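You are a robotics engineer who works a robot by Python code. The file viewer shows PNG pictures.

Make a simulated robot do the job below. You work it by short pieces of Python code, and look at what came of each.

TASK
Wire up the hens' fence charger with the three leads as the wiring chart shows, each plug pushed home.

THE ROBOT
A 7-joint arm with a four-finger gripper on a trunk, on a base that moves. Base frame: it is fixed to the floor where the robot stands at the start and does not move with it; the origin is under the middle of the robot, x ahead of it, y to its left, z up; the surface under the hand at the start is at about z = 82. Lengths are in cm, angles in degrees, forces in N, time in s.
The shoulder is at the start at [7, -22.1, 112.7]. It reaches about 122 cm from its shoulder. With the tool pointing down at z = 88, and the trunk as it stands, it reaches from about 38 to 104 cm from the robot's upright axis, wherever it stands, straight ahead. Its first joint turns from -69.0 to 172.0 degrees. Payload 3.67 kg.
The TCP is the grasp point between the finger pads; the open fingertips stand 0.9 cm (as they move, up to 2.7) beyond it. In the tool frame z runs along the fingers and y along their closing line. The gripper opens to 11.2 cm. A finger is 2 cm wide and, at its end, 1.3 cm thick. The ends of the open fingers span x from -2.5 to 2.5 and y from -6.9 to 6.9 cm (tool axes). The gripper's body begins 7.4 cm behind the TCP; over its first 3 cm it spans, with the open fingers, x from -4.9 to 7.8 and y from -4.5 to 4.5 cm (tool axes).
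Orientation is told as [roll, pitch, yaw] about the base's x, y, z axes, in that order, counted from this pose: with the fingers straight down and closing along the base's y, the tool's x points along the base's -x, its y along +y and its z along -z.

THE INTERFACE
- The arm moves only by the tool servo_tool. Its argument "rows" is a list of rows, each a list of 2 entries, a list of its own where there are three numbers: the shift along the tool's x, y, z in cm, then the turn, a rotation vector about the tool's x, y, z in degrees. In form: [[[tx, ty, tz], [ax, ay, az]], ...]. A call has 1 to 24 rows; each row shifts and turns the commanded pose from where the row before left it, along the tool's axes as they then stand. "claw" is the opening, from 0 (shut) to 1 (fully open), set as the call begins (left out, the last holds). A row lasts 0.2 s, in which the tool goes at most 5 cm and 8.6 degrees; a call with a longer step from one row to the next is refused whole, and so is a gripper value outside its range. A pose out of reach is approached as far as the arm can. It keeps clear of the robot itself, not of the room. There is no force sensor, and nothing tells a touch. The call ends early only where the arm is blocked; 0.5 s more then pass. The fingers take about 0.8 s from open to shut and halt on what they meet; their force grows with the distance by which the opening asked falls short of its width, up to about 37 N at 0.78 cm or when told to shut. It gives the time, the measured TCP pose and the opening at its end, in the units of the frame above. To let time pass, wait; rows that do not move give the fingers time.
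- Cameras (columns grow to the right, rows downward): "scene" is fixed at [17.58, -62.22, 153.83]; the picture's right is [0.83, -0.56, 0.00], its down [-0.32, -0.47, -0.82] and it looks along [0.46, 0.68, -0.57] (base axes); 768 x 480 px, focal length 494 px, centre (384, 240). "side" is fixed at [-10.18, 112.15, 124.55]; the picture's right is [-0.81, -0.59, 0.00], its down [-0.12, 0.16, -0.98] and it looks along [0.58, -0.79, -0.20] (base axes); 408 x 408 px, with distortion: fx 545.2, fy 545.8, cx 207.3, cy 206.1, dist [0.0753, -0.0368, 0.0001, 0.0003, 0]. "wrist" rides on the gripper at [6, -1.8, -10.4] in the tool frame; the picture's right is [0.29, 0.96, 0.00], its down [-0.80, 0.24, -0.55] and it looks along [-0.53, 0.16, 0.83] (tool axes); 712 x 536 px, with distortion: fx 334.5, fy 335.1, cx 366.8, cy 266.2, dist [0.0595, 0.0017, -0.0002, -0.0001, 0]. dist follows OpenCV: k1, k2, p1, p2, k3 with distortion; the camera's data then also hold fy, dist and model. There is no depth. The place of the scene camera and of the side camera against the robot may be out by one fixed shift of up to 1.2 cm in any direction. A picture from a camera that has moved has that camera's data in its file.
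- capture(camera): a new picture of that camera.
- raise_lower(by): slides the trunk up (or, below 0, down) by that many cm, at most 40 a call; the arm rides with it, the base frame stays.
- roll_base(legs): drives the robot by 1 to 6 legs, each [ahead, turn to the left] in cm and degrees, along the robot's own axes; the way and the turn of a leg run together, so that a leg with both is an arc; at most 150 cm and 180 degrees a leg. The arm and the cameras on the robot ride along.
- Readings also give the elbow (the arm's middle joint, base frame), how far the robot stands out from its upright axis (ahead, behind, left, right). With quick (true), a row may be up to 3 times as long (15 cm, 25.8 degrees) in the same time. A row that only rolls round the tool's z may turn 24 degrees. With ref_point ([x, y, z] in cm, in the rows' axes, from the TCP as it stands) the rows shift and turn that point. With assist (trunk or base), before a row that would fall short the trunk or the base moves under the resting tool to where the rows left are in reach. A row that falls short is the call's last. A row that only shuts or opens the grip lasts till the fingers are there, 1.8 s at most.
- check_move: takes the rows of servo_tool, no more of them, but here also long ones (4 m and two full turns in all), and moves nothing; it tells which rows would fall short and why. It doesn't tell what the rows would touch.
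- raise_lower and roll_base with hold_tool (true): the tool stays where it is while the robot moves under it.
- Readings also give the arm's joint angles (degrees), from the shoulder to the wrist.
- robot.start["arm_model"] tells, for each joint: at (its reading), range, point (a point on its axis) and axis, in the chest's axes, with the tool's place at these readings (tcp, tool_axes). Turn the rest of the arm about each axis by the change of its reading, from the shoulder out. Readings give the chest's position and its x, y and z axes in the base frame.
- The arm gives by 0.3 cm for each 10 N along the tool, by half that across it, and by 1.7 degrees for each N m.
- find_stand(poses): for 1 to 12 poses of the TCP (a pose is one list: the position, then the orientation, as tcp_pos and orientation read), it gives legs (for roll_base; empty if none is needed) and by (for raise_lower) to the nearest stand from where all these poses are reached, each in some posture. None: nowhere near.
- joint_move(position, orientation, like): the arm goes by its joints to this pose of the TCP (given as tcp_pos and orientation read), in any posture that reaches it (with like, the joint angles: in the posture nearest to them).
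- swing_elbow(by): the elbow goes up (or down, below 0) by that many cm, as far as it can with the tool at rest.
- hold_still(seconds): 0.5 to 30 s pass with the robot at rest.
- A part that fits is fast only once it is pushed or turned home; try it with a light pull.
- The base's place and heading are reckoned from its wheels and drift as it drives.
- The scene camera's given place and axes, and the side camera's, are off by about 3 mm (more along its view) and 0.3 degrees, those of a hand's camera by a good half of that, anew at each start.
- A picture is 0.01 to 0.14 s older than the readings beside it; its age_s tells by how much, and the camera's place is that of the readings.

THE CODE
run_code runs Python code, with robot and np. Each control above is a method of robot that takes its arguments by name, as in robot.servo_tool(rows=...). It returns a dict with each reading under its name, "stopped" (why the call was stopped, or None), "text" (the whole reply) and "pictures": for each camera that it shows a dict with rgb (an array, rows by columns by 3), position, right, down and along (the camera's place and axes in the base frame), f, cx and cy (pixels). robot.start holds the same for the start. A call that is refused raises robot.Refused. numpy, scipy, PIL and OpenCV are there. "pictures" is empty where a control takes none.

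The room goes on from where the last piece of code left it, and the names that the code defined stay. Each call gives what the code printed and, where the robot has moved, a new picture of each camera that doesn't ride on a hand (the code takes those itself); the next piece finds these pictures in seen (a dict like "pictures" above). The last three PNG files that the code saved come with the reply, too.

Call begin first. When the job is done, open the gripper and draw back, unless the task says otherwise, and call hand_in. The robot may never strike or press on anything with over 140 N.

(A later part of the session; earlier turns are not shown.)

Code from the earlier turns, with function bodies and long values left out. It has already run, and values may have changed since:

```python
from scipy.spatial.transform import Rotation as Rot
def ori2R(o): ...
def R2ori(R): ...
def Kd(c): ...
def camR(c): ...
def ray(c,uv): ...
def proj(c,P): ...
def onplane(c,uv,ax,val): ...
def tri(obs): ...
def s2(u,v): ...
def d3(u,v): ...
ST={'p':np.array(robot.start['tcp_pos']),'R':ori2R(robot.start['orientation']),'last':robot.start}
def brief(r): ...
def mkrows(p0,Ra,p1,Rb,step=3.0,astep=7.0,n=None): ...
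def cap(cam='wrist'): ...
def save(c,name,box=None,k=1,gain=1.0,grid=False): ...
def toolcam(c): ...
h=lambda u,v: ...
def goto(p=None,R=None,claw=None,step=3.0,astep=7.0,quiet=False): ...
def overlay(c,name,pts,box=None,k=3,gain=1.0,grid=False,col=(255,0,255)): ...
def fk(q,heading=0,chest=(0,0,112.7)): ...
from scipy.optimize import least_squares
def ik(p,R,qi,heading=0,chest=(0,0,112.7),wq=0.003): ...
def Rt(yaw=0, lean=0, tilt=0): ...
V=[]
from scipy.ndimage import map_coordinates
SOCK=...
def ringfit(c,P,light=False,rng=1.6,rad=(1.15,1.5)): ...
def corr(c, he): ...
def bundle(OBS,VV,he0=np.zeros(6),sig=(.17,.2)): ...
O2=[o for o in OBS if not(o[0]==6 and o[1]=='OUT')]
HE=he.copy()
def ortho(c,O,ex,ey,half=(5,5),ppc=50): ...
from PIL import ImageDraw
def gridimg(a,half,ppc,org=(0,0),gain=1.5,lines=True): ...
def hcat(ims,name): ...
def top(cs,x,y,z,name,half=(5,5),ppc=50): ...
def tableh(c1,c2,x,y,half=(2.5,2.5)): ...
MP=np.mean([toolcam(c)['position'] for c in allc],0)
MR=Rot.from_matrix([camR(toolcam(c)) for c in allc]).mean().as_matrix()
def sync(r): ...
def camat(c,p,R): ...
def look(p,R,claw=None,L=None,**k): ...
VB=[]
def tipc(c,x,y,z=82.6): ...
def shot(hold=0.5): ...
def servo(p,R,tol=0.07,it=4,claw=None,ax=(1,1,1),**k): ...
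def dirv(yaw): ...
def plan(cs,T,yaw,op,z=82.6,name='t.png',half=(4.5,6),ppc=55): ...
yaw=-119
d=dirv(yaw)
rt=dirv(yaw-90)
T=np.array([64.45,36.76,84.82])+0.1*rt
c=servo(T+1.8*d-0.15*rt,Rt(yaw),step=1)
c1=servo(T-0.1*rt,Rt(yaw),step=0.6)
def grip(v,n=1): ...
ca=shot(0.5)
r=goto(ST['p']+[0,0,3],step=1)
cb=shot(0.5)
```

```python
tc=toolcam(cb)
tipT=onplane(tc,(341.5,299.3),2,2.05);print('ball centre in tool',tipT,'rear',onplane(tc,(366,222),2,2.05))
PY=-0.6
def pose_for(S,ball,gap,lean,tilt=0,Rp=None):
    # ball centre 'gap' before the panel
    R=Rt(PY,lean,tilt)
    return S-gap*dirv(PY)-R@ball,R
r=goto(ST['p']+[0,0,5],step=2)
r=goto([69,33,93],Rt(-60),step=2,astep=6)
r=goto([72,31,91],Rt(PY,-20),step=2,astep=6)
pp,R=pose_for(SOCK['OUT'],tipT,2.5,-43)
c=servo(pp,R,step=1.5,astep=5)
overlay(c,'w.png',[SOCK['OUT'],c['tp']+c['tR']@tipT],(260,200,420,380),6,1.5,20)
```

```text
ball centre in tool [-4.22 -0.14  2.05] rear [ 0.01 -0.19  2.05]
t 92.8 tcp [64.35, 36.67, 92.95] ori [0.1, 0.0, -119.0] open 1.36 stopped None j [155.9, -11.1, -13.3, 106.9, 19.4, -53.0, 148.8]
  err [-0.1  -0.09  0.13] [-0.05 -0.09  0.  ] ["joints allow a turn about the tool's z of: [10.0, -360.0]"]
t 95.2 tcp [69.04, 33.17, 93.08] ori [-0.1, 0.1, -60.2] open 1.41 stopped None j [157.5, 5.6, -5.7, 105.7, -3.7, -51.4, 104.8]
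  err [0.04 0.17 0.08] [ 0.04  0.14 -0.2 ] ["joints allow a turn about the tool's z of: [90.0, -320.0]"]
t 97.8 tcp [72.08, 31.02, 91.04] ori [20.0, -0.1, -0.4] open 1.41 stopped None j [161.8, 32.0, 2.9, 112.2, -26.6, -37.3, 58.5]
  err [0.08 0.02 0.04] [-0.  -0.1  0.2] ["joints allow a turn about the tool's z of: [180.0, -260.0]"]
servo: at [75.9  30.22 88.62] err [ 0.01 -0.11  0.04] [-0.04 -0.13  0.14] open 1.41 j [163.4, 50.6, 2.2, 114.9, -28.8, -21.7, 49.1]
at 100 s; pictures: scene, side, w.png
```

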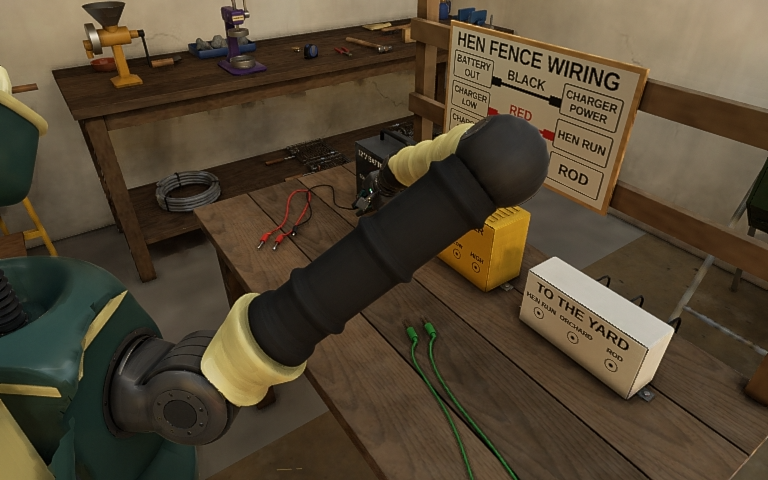

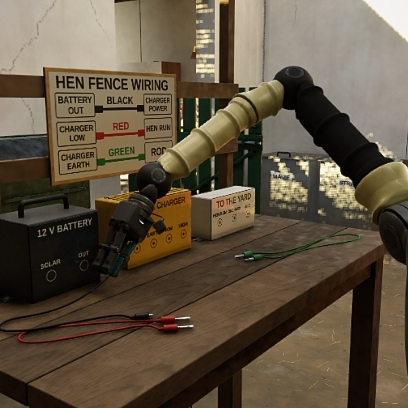

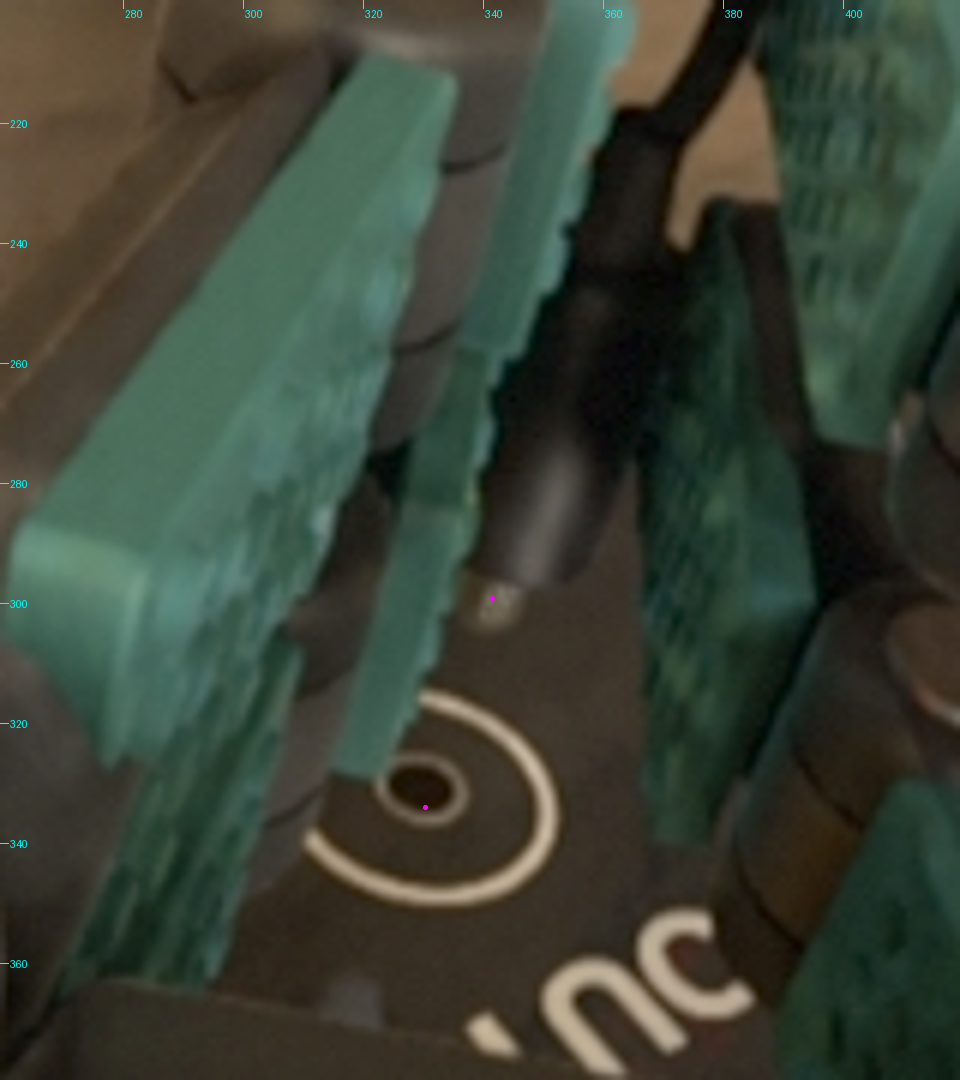

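```python
def ringpts(c,P,light,r0=1.16,win=.22,thr=12):
    g=c['rgb'].astype(float);g=g[...,0]*.6+g[...,1]*.4
    ey=dirv(PY+90);out=[];ths=[]
    rs=np.linspace(r0-win-.12,r0+win+.12,69)
    for th in np.linspace(0,2*np.pi,72,endpoint=False):
        e=np.cos(th)*ey+np.sin(th)*np.array([0,0,1.])
        U=proj(c,P+rs[:,None]*e);I=map_coordinates(g,[U[:,1],U[:,0]],order=3,mode='nearest')*(1 if light else -1)
        k=12+np.argmax(I[12:-12]);
        if k<=13 or k>=55: continue
        a,b=I[max(k-20,0):k].min(),I[k:k+21].min()
        if I[k]-max(a,b)<thr or abs(a-b)>.45*(I[k]-min(a,b)): continue
        wt=np.clip(I-(I[k]+max(a,b))/2,0,None);wt[:max(k-16,0)]=0;wt[k+17:]=0
        out.append(proj(c,P+(wt@rs/wt.sum())*e))
    return np.array(out)
def ring3(c,P,light,r=None):
    n=dirv(PY);ey=dirv(PY+90);P=np.array(P,float)
    for it in range(3):
        U=ringpts(c,P,light)
        if len(U)<12: return None
        rays=np.array([ray(c,u)[1] for u in U]);o=np.array(c['position'])
        def f(x):
            C=P+x[0]*ey+x[1]*np.array([0,0,1.])+(x[2]*n if r else 0)
            Q=o+rays*(((C-o)@n)/(rays@n))[:,None]
            return np.linalg.norm(Q-C,axis=1)-(r if r else x[2])
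        s=least_squares(f,[0,0,0 if r else 1.16],loss='cauchy',f_scale=.01)
        P=P+s.x[0]*ey+s.x[1]*np.array([0,0,1.])+(s.x[2]*n if r else 0)
    return P,(r if r else s.x[2]),len(U),np.median(np.abs(s.fun))
for i,k,uv,fr in O2:
    if fr>.9 and k!='LOW': print(i,k,ring3(corr(V[i],HE),SOCK[k],k in('OUT','SOLAR')))
print(ring3(c,SOCK['OUT'],True))
```

```text
0 OUT (array([82.61, 31.57, 86.98]), np.float64(1.1514468397102258), 72, np.float64(0.0023796718609632173))
1 POWER (array([82.43, 14.32, 86.97]), np.float64(1.1567858111014997), 72, np.float64(0.002318885435374174))
1 EARTH (array([82.21,  8.13, 87.05]), np.float64(1.1462991891278234), 72, np.float64(0.003027457888211238))
2 OUT (array([82.61, 31.59, 87.  ]), np.float64(1.1511709201315166), 72, np.float64(0.0022501960091072526))
2 SOLAR (array([82.7 , 40.58, 87.02]), np.float64(1.1470595313743586), 72, np.float64(0.005758404163192399))
3 OUT (array([82.61, 31.55, 86.99]), np.float64(1.1416073902724675), 72, np.float64(0.0028579697276359672))
4 OUT (array([82.61, 31.52, 86.99]), np.float64(1.1561124176471658), 69, np.float64(0.0024956141287613143))
4 SOLAR (array([82.7 , 40.56, 87.03]), np.float64(1.1530477811096285), 72, np.float64(0.002163546364655655))
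6 POWER (array([82.43, 14.33, 87.01]), np.float64(1.1507731329981483), 72, np.float64(0.0019305299619357674))
(array([82.61, 31.62, 86.81]), np.float64(1.1553095708733008), 50, np.float64(0.002058048916515065))
at 100 s; pictures: none, as the robot has not moved
```

```python
S=ring3(c,SOCK['OUT'],True,1.15)[0];print(S)
def rel(c,S,ball):
    b=c['tp']+c['tR']@ball-S
    return np.array([b@dirv(PY),b@dirv(PY+90),b[2]])
pp,R=pose_for(S,tipT,1.2,-43)
c=servo(pp,R,step=.7,tol=.05)
o=ring3(c,S,True,1.15);print(o,rel(c,o[0],tipT));print(ring3(c,S,True))
overlay(c,'w.png',[S,c['tp']+c['tR']@tipT],(290,240,400,360),8,1.5,20)
```

```text
[82.56 31.58 86.84]
servo: at [77.17 30.17 88.4 ] err [ 0.04 -0.17 -0.04] [-0.07  0.55  0.07] open 1.41 j [162.3, 52.0, 3.5, 113.2, -29.8, -23.4, 49.5]
(array([82.64, 31.52, 86.91]), 1.15, 48, np.float64(0.0023608746210642684)) [-1.26 -0.11 -0.14]
(array([82.55, 31.44, 86.97]), np.float64(1.1414132925676435), 47, np.float64(0.0023633457286096338))
at 103 s; pictures: scene, side, w.png
```

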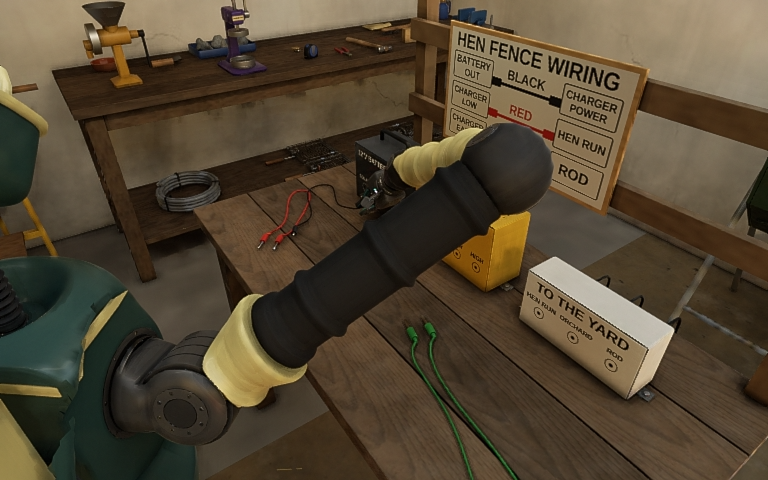

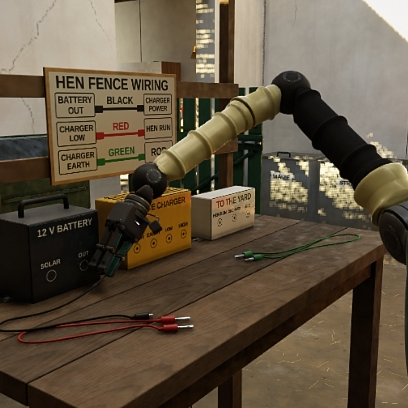

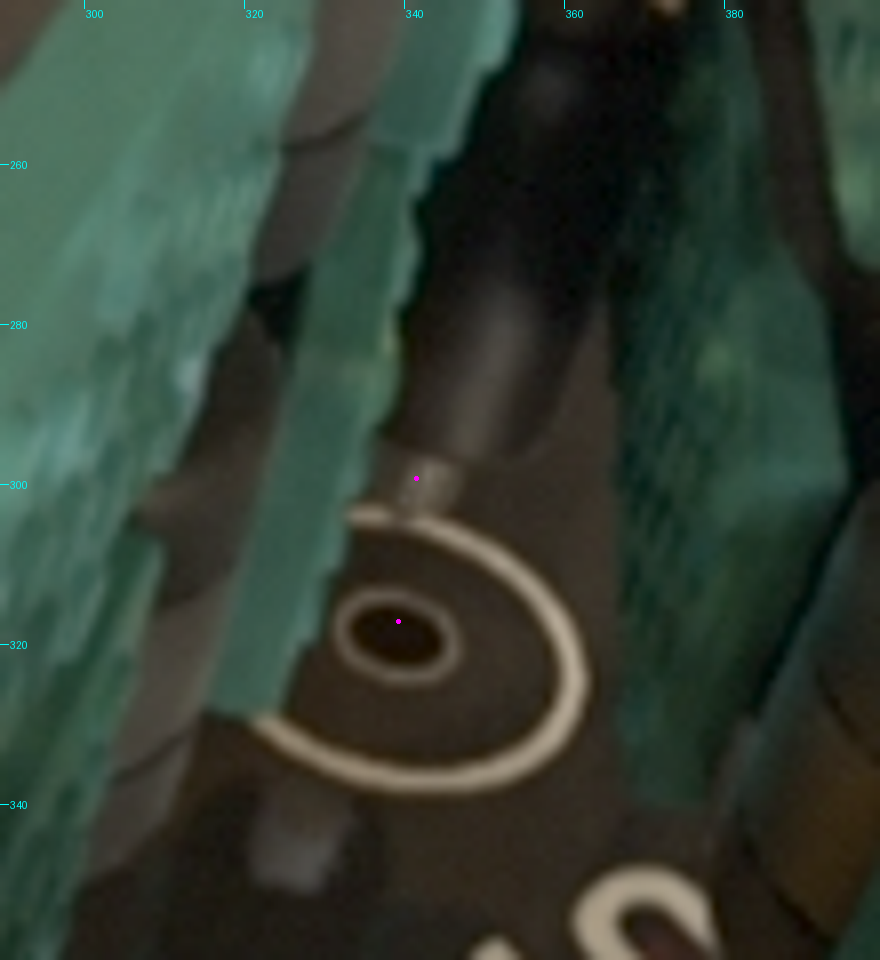

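```python
def vrel(name,ball,hold=0.5):
    c=shot(hold);o=ring3(c,SOCK[name],name in('OUT','SOLAR'),1.15)
    if o is None: return c,None
    e=rel(c,o[0],ball);c['S']=o[0]
    print('  rel',e,'S',o[0],o[2],round(o[3],3),'tcp-cmd',c['tp']-ST['p'],'open',c['open'])
    return c,e
def nudge(f=0,l=0,u=0,**k):
    return goto(ST['p']+f*dirv(PY)+l*dirv(PY+90)+np.array([0,0,u]),quiet=True,**k)
def center(name,ball,gap,tol=.06,it=4):
    for i in range(it):
        c,e=vrel(name,ball)
        if e is None: print('no ring');return c,e
        if abs(e[1])<tol and abs(e[2])<tol and abs(e[0]+gap)<.2: break
        if np.abs(e[1:]).max()>.8: print('far off');break
        if i<it-1: nudge(-gap-e[0],-.8*e[1],-.8*e[2],step=.7)
    return c,e
SOCK['OUT']=np.array([82.6,31.55,86.9])
c,e=center('OUT',tipT,0.55)
overlay(c,'w.png',[c['S'],c['tp']+c['tR']@tipT],(290,240,400,360),8,1.5,20)
```

```text
rel [-1.25 -0.1  -0.14] S [82.63 31.51 86.91] 46 0.001 tcp-cmd [ 0.   -0.09  0.1 ] open 1.41
  rel [-0.5  -0.01 -0.06] S [82.73 31.63 86.91] 39 0.003 tcp-cmd [0.15 0.04 0.06] open 1.41
  rel [-0.51  0.04 -0.02] S [82.72 31.62 86.92] 37 0.002 tcp-cmd [0.18 0.07 0.06] open 1.41
at 106 s; pictures: scene, side, w.png
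```

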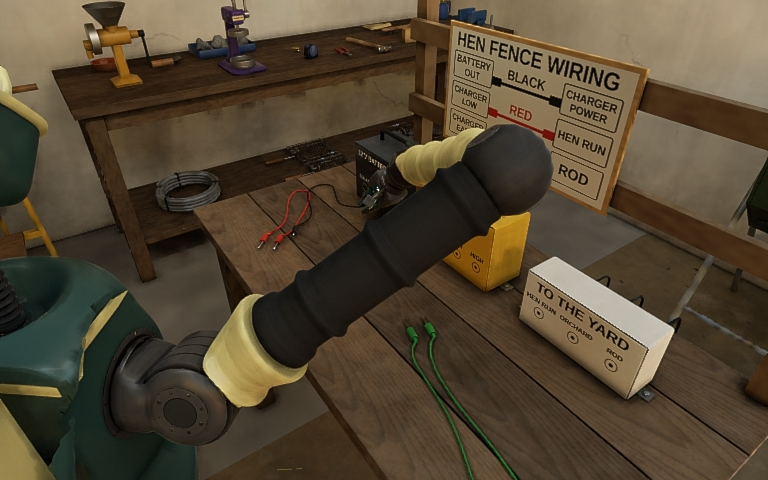

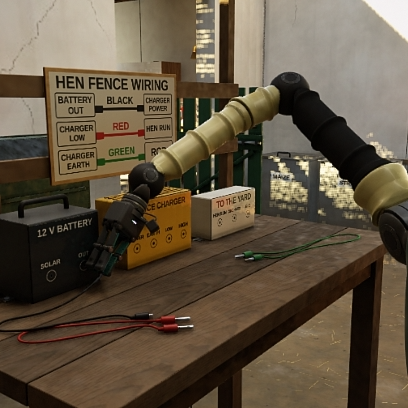

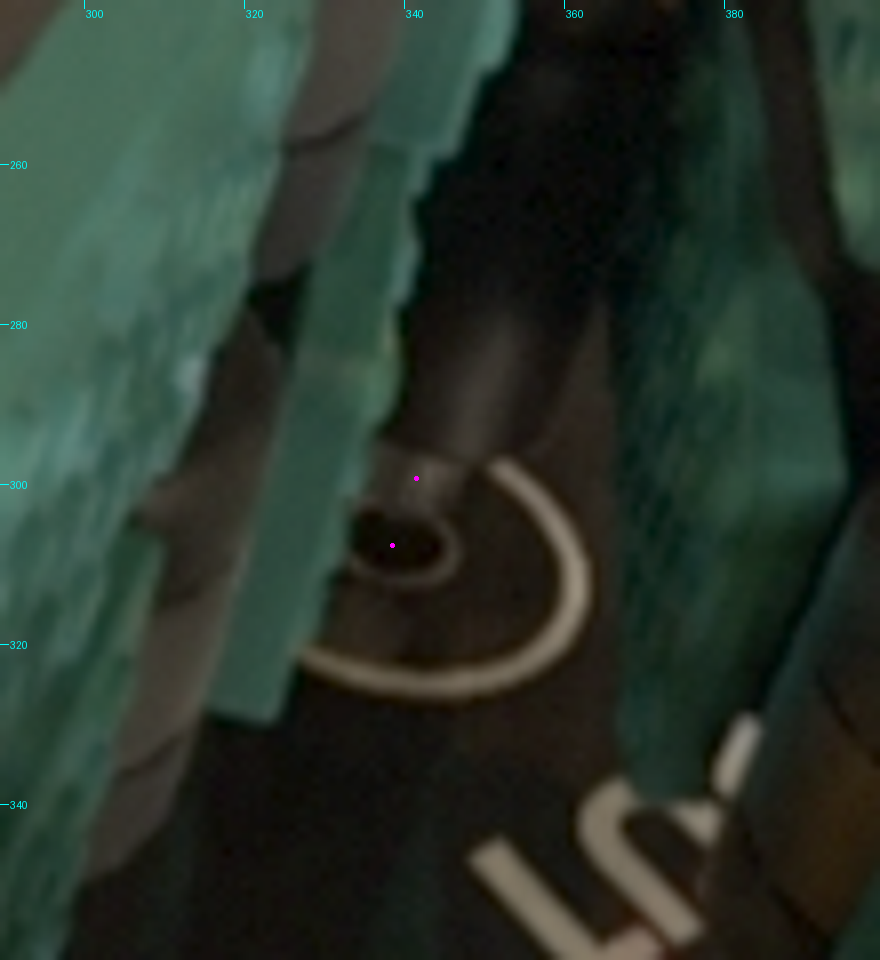

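```python
def push(name,ball,n,st=.2,lagmax=.45,ims=None):
    c=shot(0);p0=ST['p'].copy();m0=c['tp'].copy();out=[]
    for i in range(n):
        r=nudge(st,step=.5)
        c,e=vrel(name,ball,0);out.append(c)
        cm=(ST['p']-p0)@dirv(PY);ms=(c['tp']-m0)@dirv(PY)
        print(f'cmd {cm:.2f} moved {ms:.2f} lag {cm-ms:.2f}',c['tp'],ST['last']['orientation'])
        if r['bad'] or cm-ms>lagmax: break
    return out
cs=push('OUT',tipT,7)
hcat([save(x,'w.png',(305,240,385,350),5,1.9,20) for x in (cs[1],cs[-3],cs[-1])],'w.png')
```

```text
rel [-0.22  0.11 -0.03] S [82.58 31.59 86.94] 35 0.003 tcp-cmd [0.13 0.11 0.07] open 1.41
cmd 0.20 moved 0.15 lag 0.05 [78.15 30.44 88.55] [43.0, 0.5, -0.5]
  rel [-0.12  0.08 -0.03] S [82.53 31.57 86.86] 31 0.003 tcp-cmd [-0.02  0.06 -0.01] open 1.38
cmd 0.40 moved 0.20 lag 0.20 [78.2  30.4  88.46] [43.0, 0.5, -0.5]
  rel [-0.05  0.07 -0.03] S [82.52 31.59 86.91] 33 0.004 tcp-cmd [-0.15  0.06  0.04] open 1.38
cmd 0.60 moved 0.27 lag 0.33 [78.27 30.39 88.51] [43.1, 0.5, -0.3]
  rel [ 0.03  0.07 -0.03] S [82.56 31.54 86.82] 32 0.003 tcp-cmd [-0.23 -0.01 -0.04] open 1.38
cmd 0.80 moved 0.39 lag 0.41 [78.39 30.33 88.43] [43.0, 0.6, -0.1]
  rel [0.13 0.02 0.01] S [82.61 31.65 86.8 ] 32 0.003 tcp-cmd [-0.27  0.06 -0.03] open 1.38
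cmd 1.00 moved 0.54 lag 0.46 [78.54 30.39 88.45] [43.0, 0.6, -0.1]
at 109 s; pictures: scene, side, w.png
```

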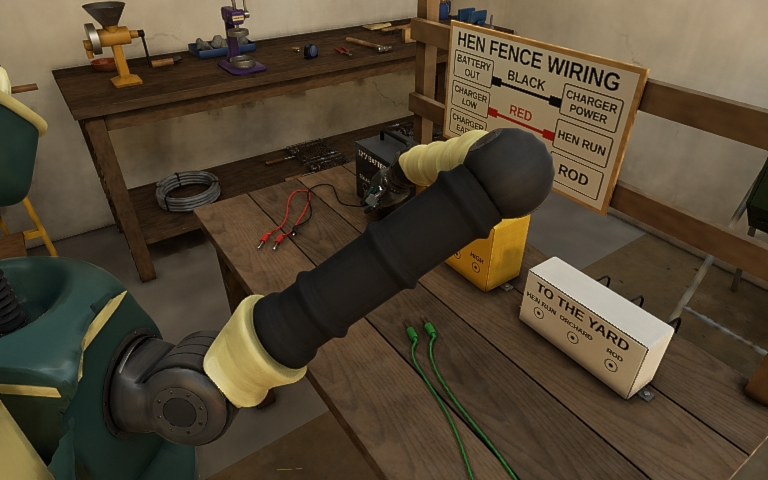

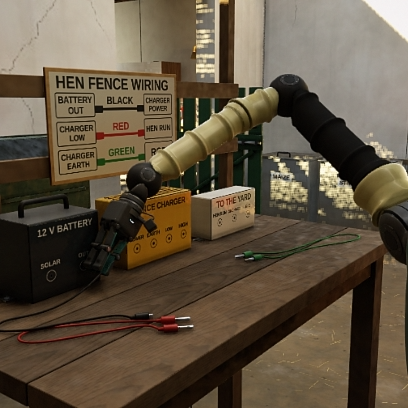

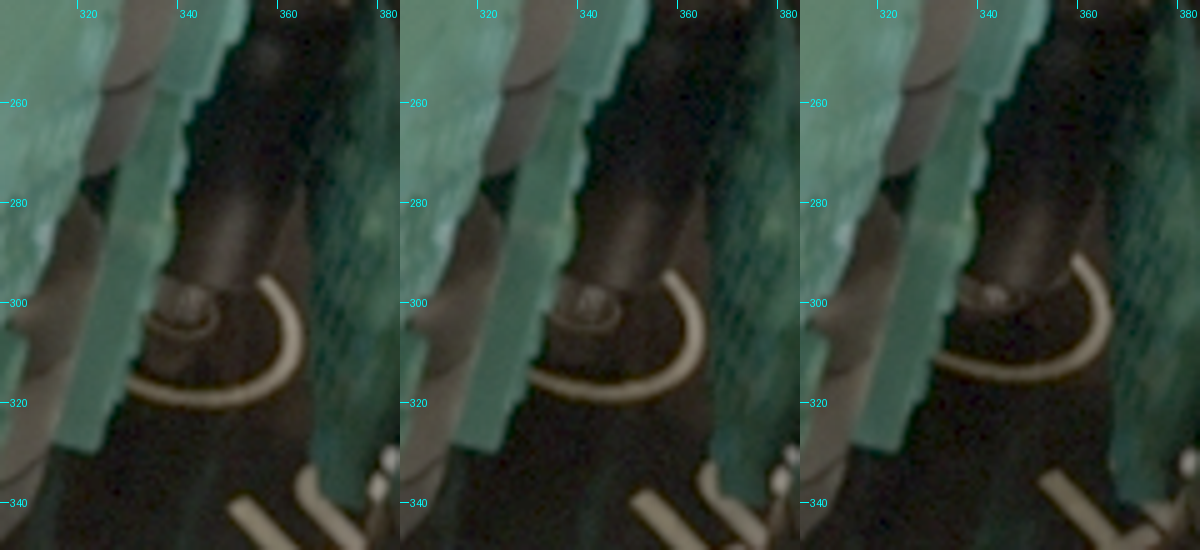

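```python
cs=push('OUT',tipT,3,lagmax=.3)
hcat([save(x,'w.png',(305,210,385,350),5,1.9,20) for x in cs],'w.png')
```

```text
rel [ 0.3   0.1  -0.05] S [82.63 31.48 86.9 ] 31 0.003 tcp-cmd [-0.28 -0.05  0.03] open 1.38
cmd 0.20 moved 0.19 lag 0.01 [78.73 30.28 88.5 ] [42.9, 0.7, 0.1]
  rel [ 0.32  0.04 -0.01] S [82.59 31.59 86.86] 33 0.005 tcp-cmd [-0.5   0.01  0.04] open 1.38
cmd 0.40 moved 0.18 lag 0.22 [78.72 30.34 88.52] [42.8, 0.9, 0.0]
  rel [ 0.71  0.1  -0.05] S [82.5  31.59 86.9 ] 22 0.009 tcp-cmd [-0.4   0.08  0.03] open 1.38
cmd 0.60 moved 0.47 lag 0.13 [79.01 30.4  88.5 ] [42.9, 0.8, -0.1]
at 110 s; pictures: scene, side, w.png
```

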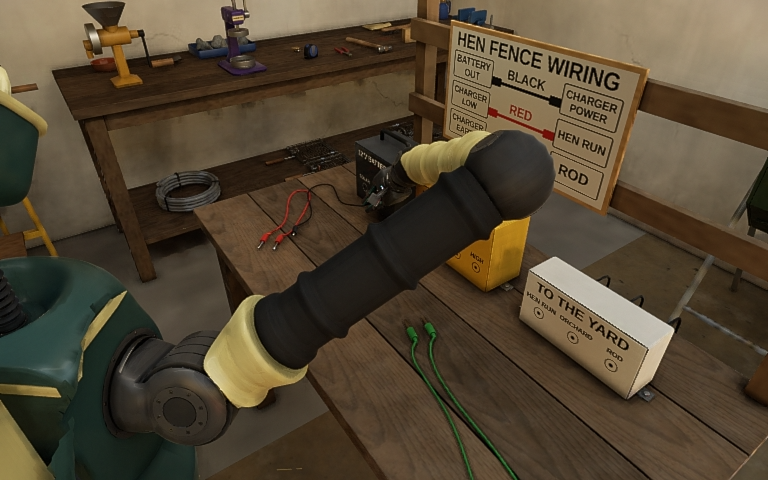

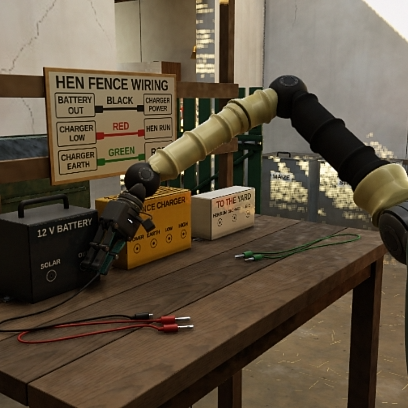

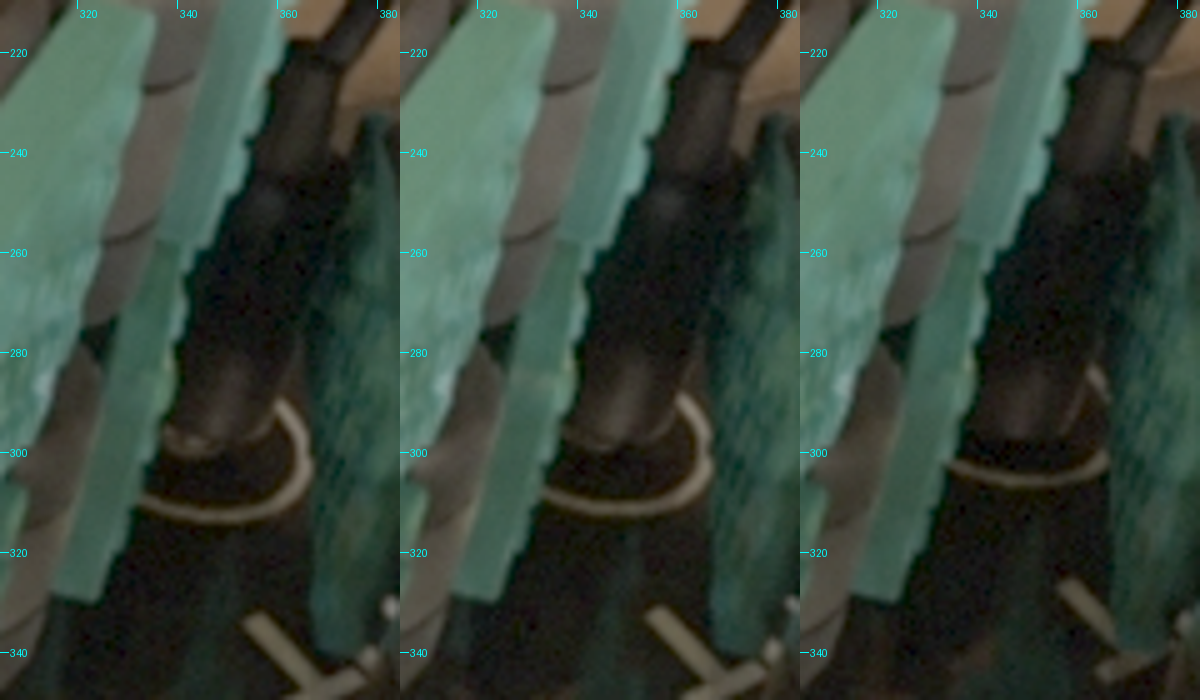

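```python
cs=push('OUT',tipT,1,st=.15)
for f in (-.3,-.25,-.2):
    nudge(f);c,e=vrel('OUT',tipT,0.5);cs.append(c)
hcat([save(x,'w.png',(305,210,385,350),4,1.9,20) for x in cs],'w.png')
```

```text
rel [ 2.8   2.12 -1.58] S [80.44 29.66 88.42] 18 0.017 tcp-cmd [-0.5   0.16  0.03] open 1.38
cmd 0.15 moved 0.05 lag 0.10 [79.06 30.48 88.5 ] [42.9, 0.8, -0.2]
  rel [0.69 0.02 0.01] S [82.61 31.73 86.84] 17 0.006 tcp-cmd [-0.17  0.14  0.02] open 1.38
  rel [ 0.76  0.08 -0.04] S [82.55 31.66 86.9 ] 17 0.006 tcp-cmd [ 0.08  0.14 -0.  ] open 1.38
  rel [ 0.76  0.08 -0.04] S [82.56 31.61 86.87] 16 0.006 tcp-cmd [ 0.28  0.08 -0.05] open 1.38
at 114 s; pictures: scene, side, w.png
```

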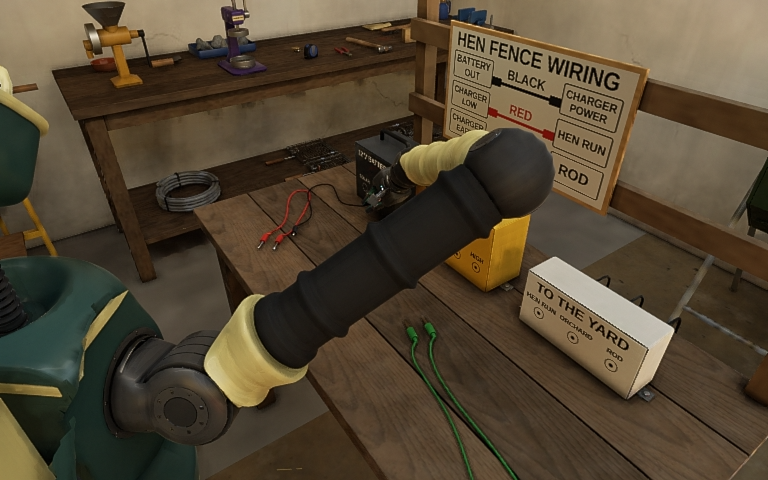

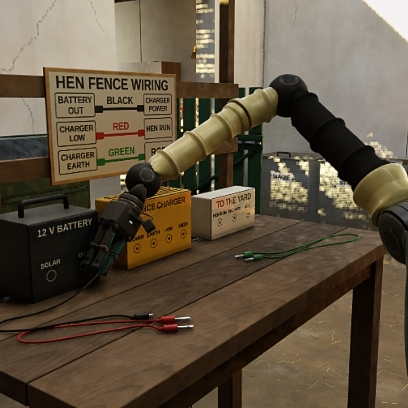

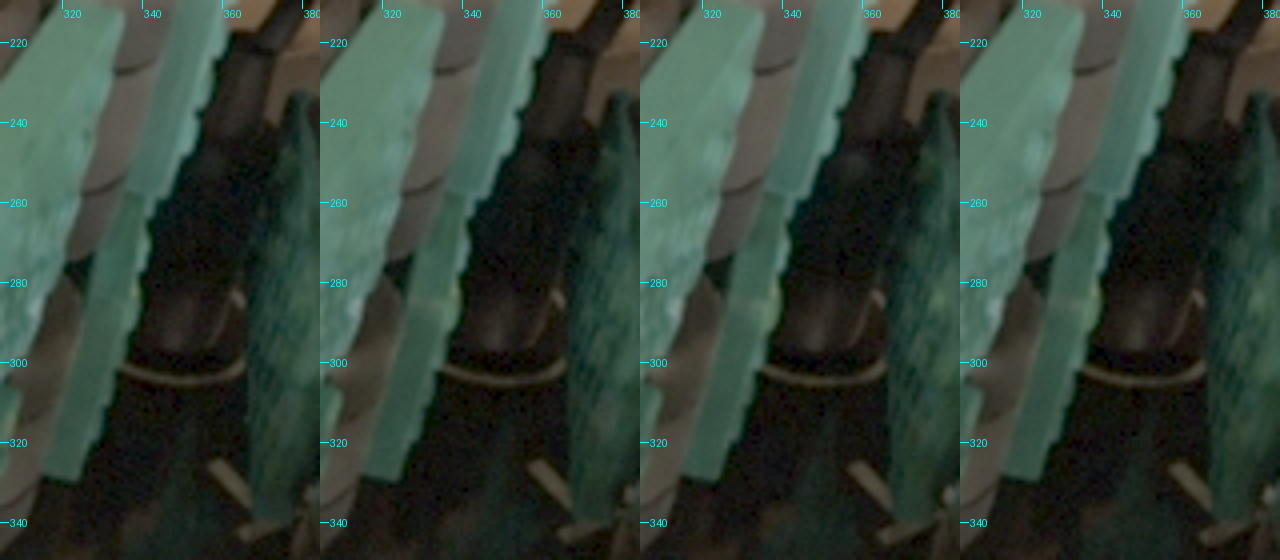

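```python
def edgev(c,u0,u1,v0,v1,light=True):
    g=c['rgb'][v0:v1,u0:u1].astype(float).mean((1,2));g=g if light else -g
    w_=np.clip(g-(g.max()+np.median(g))/2,0,None);return v0+(w_@np.arange(len(g)))/w_.sum()
print([round(edgev(x,347,355,299,312),2) for x in cs])
cs=[]
for f in (.5,.25,.15,.1):
    nudge(f);c=shot(0.5);cs.append(c);print(f,round(edgev(c,347,355,299,312),2),c['tp']-ST['p'],c['tp'])
nudge(-.7);c=shot(0.5);cs.append(c);print(round(edgev(c,347,355,299,312),2),c['tp']-ST['p'],c['tp'])
hcat([save(x,'w.png',(305,210,385,350),4,1.9,20) for x in cs[1:]],'w.png')
```

```text
[np.float64(304.74), np.float64(304.81), np.float64(304.88), np.float64(304.93)]
0.5 304.86 [-0.22  0.07 -0.04] [79.09 30.39 88.43]
0.25 304.74 [-0.43  0.09 -0.02] [79.14 30.42 88.45]
0.15 304.7 [-0.58  0.09 -0.02] [79.14 30.41 88.45]
0.1 304.6 [-0.64  0.08  0.06] [79.17 30.4  88.54]
304.84 [-0.01  0.13  0.04] [79.1  30.46 88.52]
at 118 s; pictures: scene, side, w.png
```

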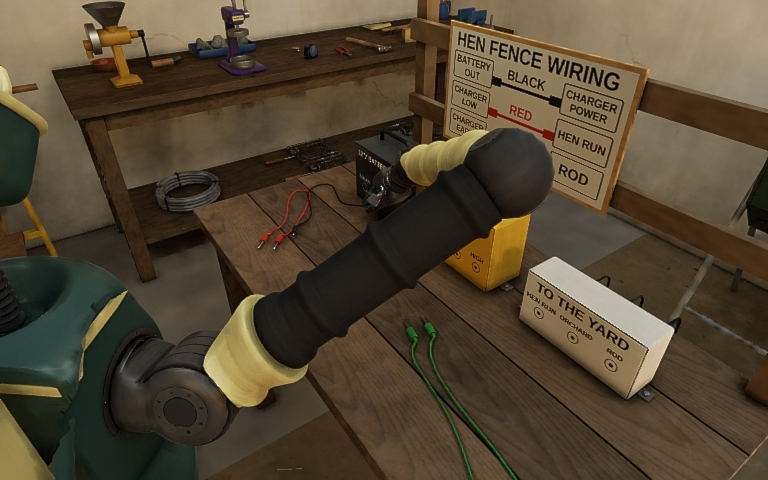

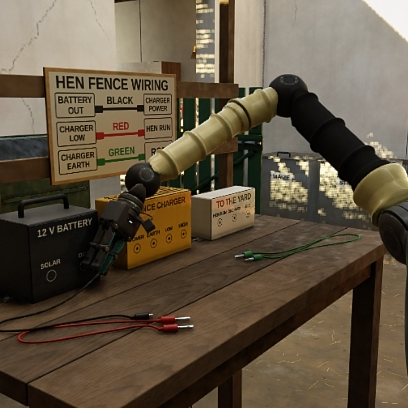

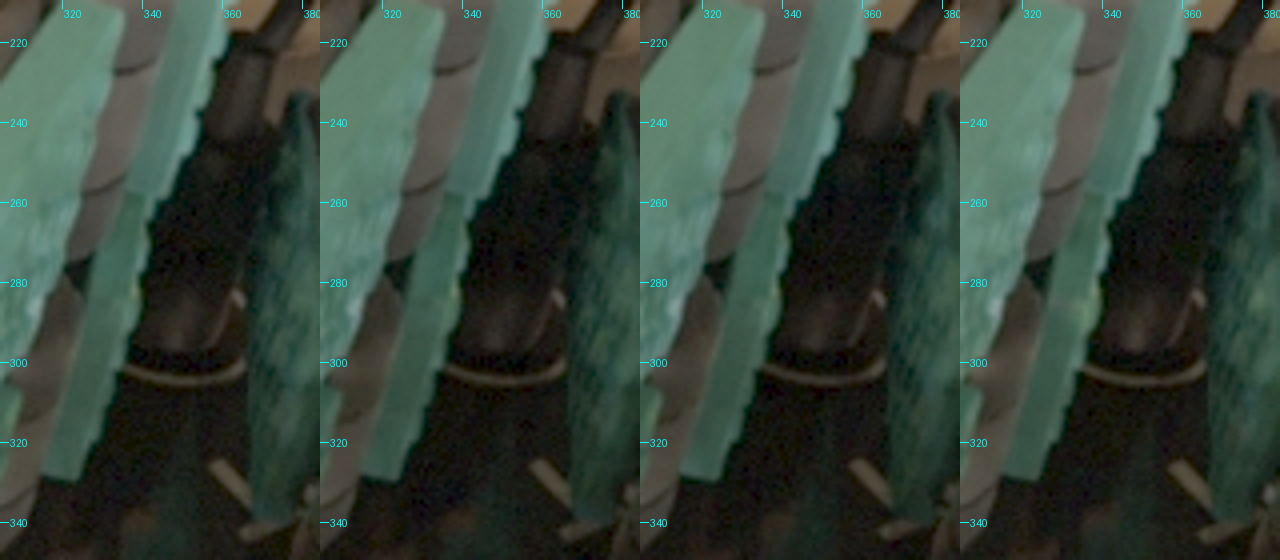

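```python
r=grip(0.27);brief(r)
zt=ST['R'][:,2]
r=goto(ST['p']-1.0*zt-0.6*dirv(PY),step=.6,quiet=True)
r=goto(ST['p']-0.5*zt-1.6*dirv(PY),step=.8,quiet=True)
c0=shot()
r=goto(ST['p']-4*zt-1*dirv(PY),step=1.5)
r=goto([70,32,95],Rt(-30,0),claw=.6)
r=goto([64,39,93],Rt(-110))
c=servo([62,39,90],Rt(-119))
save(c0,'v0.png',(230,150,480,400),4,1.6)
save(c,'w.png',k=2,gain=1.3)
top([c],61,39,82.65,'t.png',half=(7,7))
```

```text
t 118.9 tcp [79.07, 30.21, 88.3] ori [43.1, 0.4, -0.8] open 3.07 stopped None j [161.0, 52.6, 4.2, 110.8, -29.0, -24.6, 47.9]
t 122.6 tcp [75.91, 26.59, 92.58] ori [42.9, 0.3, -0.5] open 3.07 stopped None j [169.6, 36.7, -11.4, 115.6, 14.1, -25.1, 11.8]
  err [ 0.   -0.03  0.08] [ 0.02 -0.12  0.08] ["joints allow a turn about the tool's z of: [200.0, -180.0]"]
t 124.6 tcp [69.75, 32.04, 95.12] ori [0.1, 0.0, -30.1] open 6.73 stopped None j [155.5, -8.6, -19.6, 104.8, 18.9, -55.7, 54.1]
  err [-0.25  0.04  0.12] [ 0.09 -0.05 -0.1 ] ["joints allow a turn about the tool's z of: [20.0, -290.0]"]
t 127.3 tcp [64.0, 38.99, 93.04] ori [0.0, -0.1, -110.0] open 6.73 stopped None j [154.5, -13.7, -13.8, 104.8, 22.3, -54.7, 139.4]
  err [ 0.   -0.01  0.04] [-0.09  0.03 -0.  ] ["joints allow a turn about the tool's z of: [0.0, -360.0]"]
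servo: at [62.02 39.   89.99] err [ 0.02 -0.   -0.01] [-0.03  0.1  -0.06] open 6.73 j [154.0, -14.4, -11.9, 107.8, 23.5, -51.1, 148.8]
at 129 s; pictures: scene, side, v0.png, w.png, t.png
```

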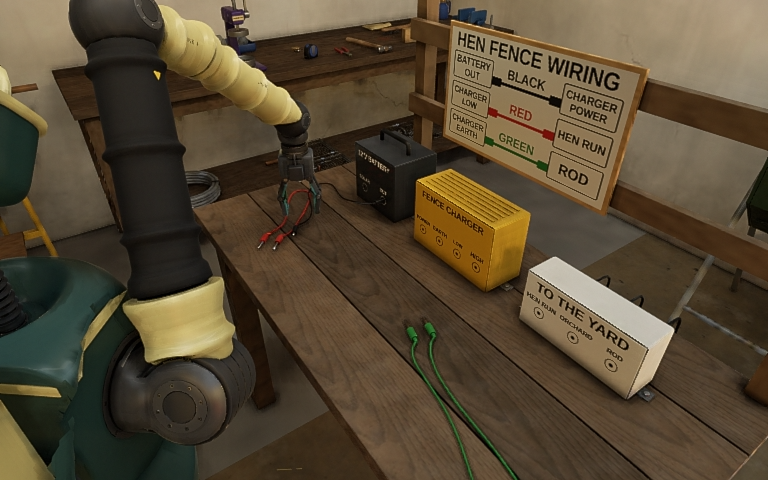

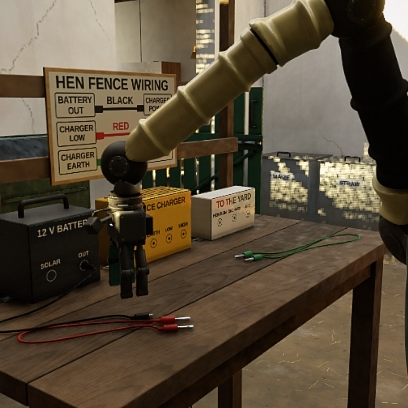

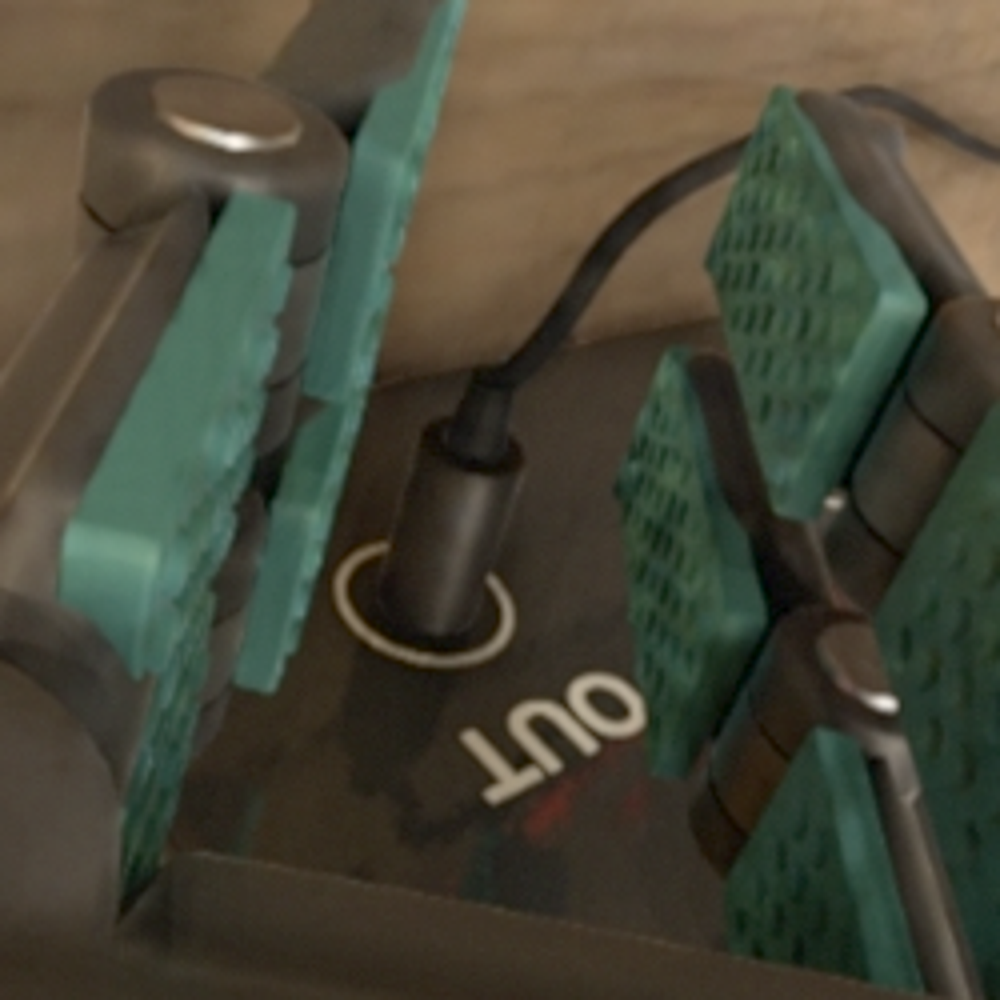

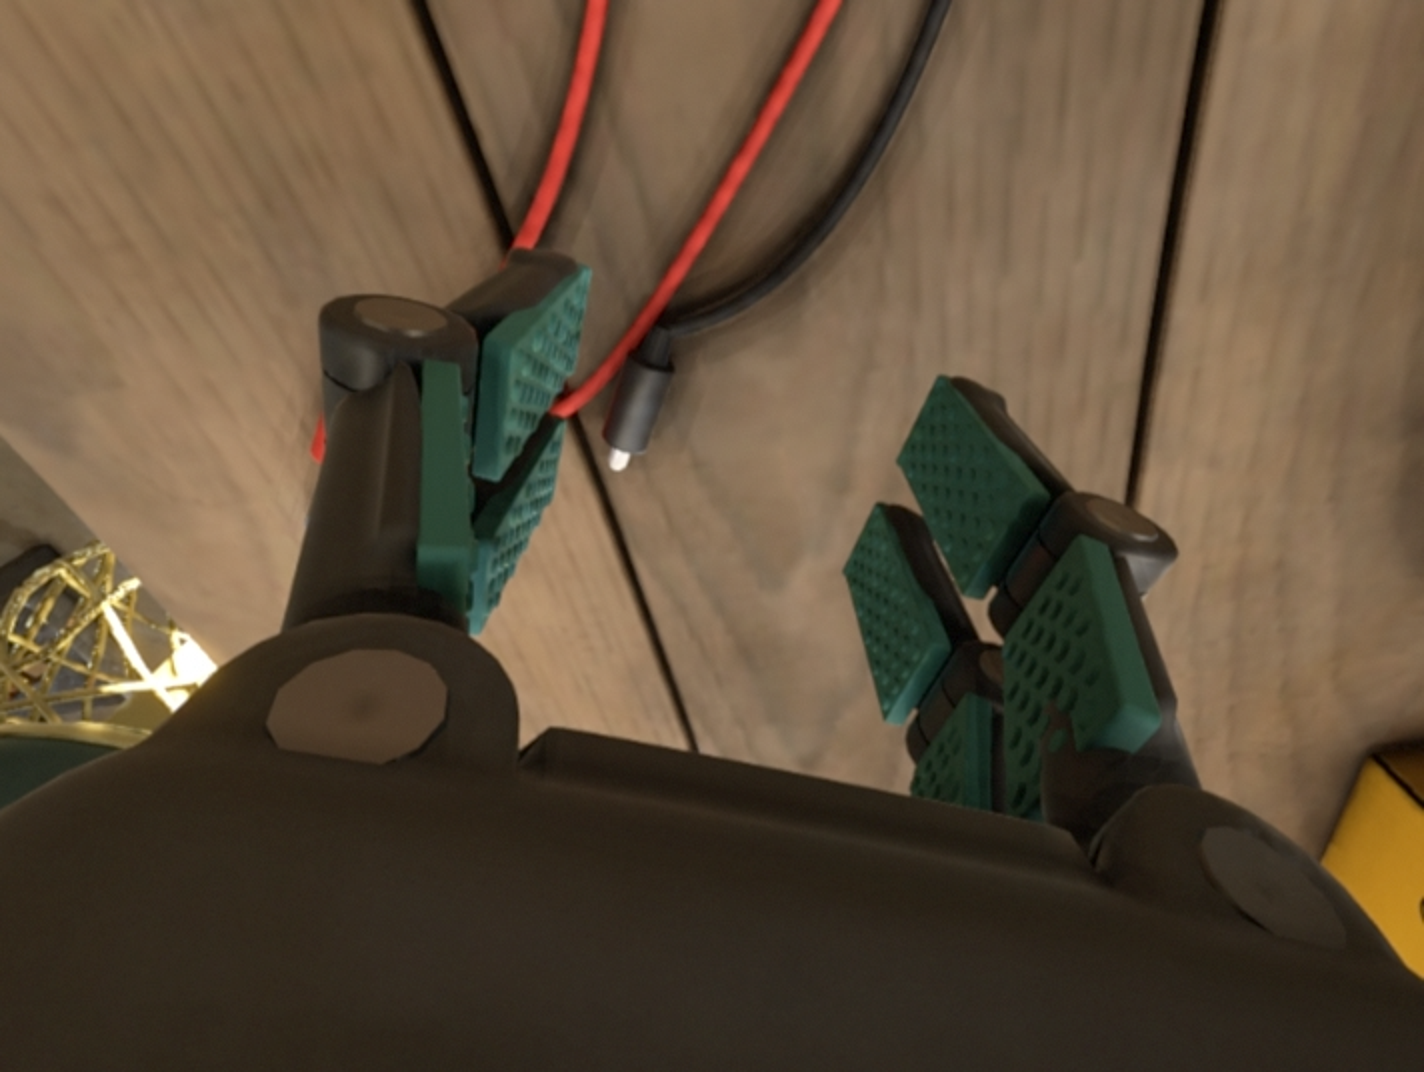

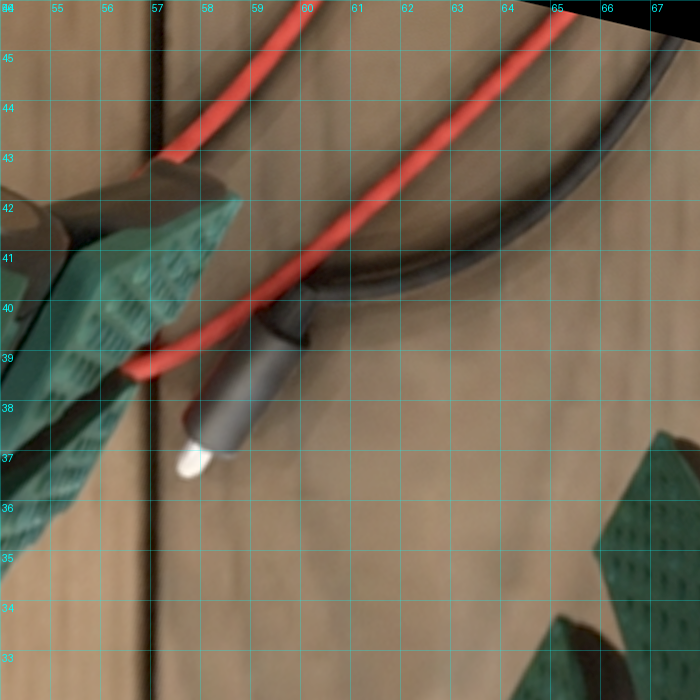

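```python
yaw=-123.5;d=dirv(yaw);rt=dirv(yaw-90)
T=np.array([58.22,37.3,85.22])-3.0*d
c=servo(T+[0,0,2.5],Rt(yaw),claw=.3)
plan([c],T,yaw,2.6,z=82.68)
```

```text
servo: at [59.94 39.83 87.74] err [0.06 0.03 0.02] [-0.01  0.12  0.08] open 3.34 j [153.6, -14.3, -8.9, 109.6, 22.8, -47.8, 155.5]
at 132 s; pictures: scene, side, t.png
```

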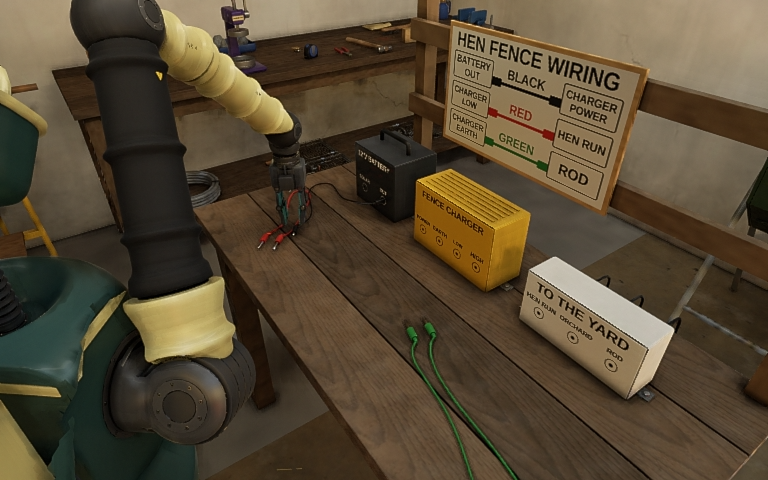

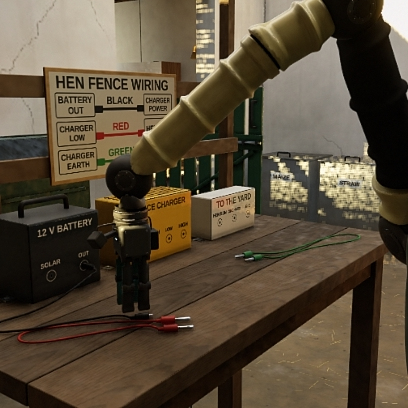

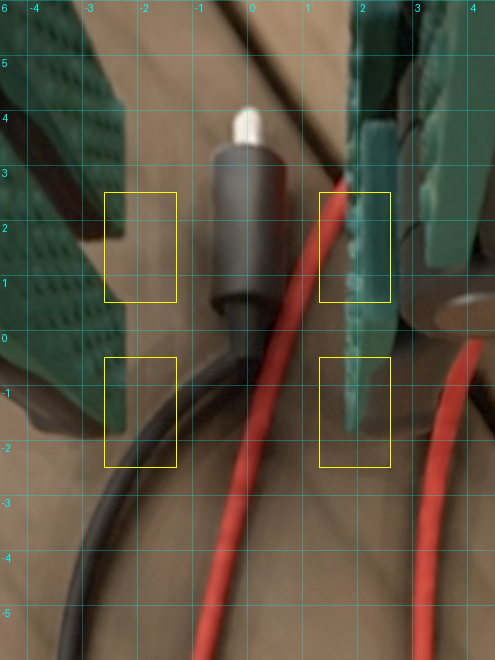

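```python
T2=T-0.15*rt+0.3*d
c=servo(T2+[0,0,1.3],Rt(yaw),claw=.18)
c=servo(T2,Rt(yaw),step=.6,it=2)
r=grip(0.09);brief(r);r=grip(0.09,2);brief(r)
c1=shot()
hcat([save(x,'w.png',(280,130,440,380),4,1.4,20) for x in(c,c1)],'w.png')
```

```text
servo: at [59.77 39.53 86.5 ] err [-0.07  0.06 -0.02] [ 0.4  -0.2  -0.41] open 2.03 j [153.2, -13.7, -8.5, 110.7, 22.8, -45.7, 155.9]
servo: at [59.81 39.46 85.24] err [-0.02 -0.01  0.02] [ 0.09  0.06 -0.12] open 2.03 j [152.3, -13.6, -8.4, 111.0, 23.0, -44.9, 155.4]
t 138.2 tcp [59.86, 39.38, 85.29] ori [-0.1, 0.0, -123.6] open 1.39 stopped None j [152.4, -13.6, -8.4, 111.0, 23.0, -44.9, 155.3]
t 139.1 tcp [59.86, 39.38, 85.29] ori [-0.2, -0.1, -123.6] open 1.39 stopped None j [152.3, -13.6, -8.4, 111.0, 23.1, -45.0, 155.3]
at 140 s; pictures: scene, side, w.png
```

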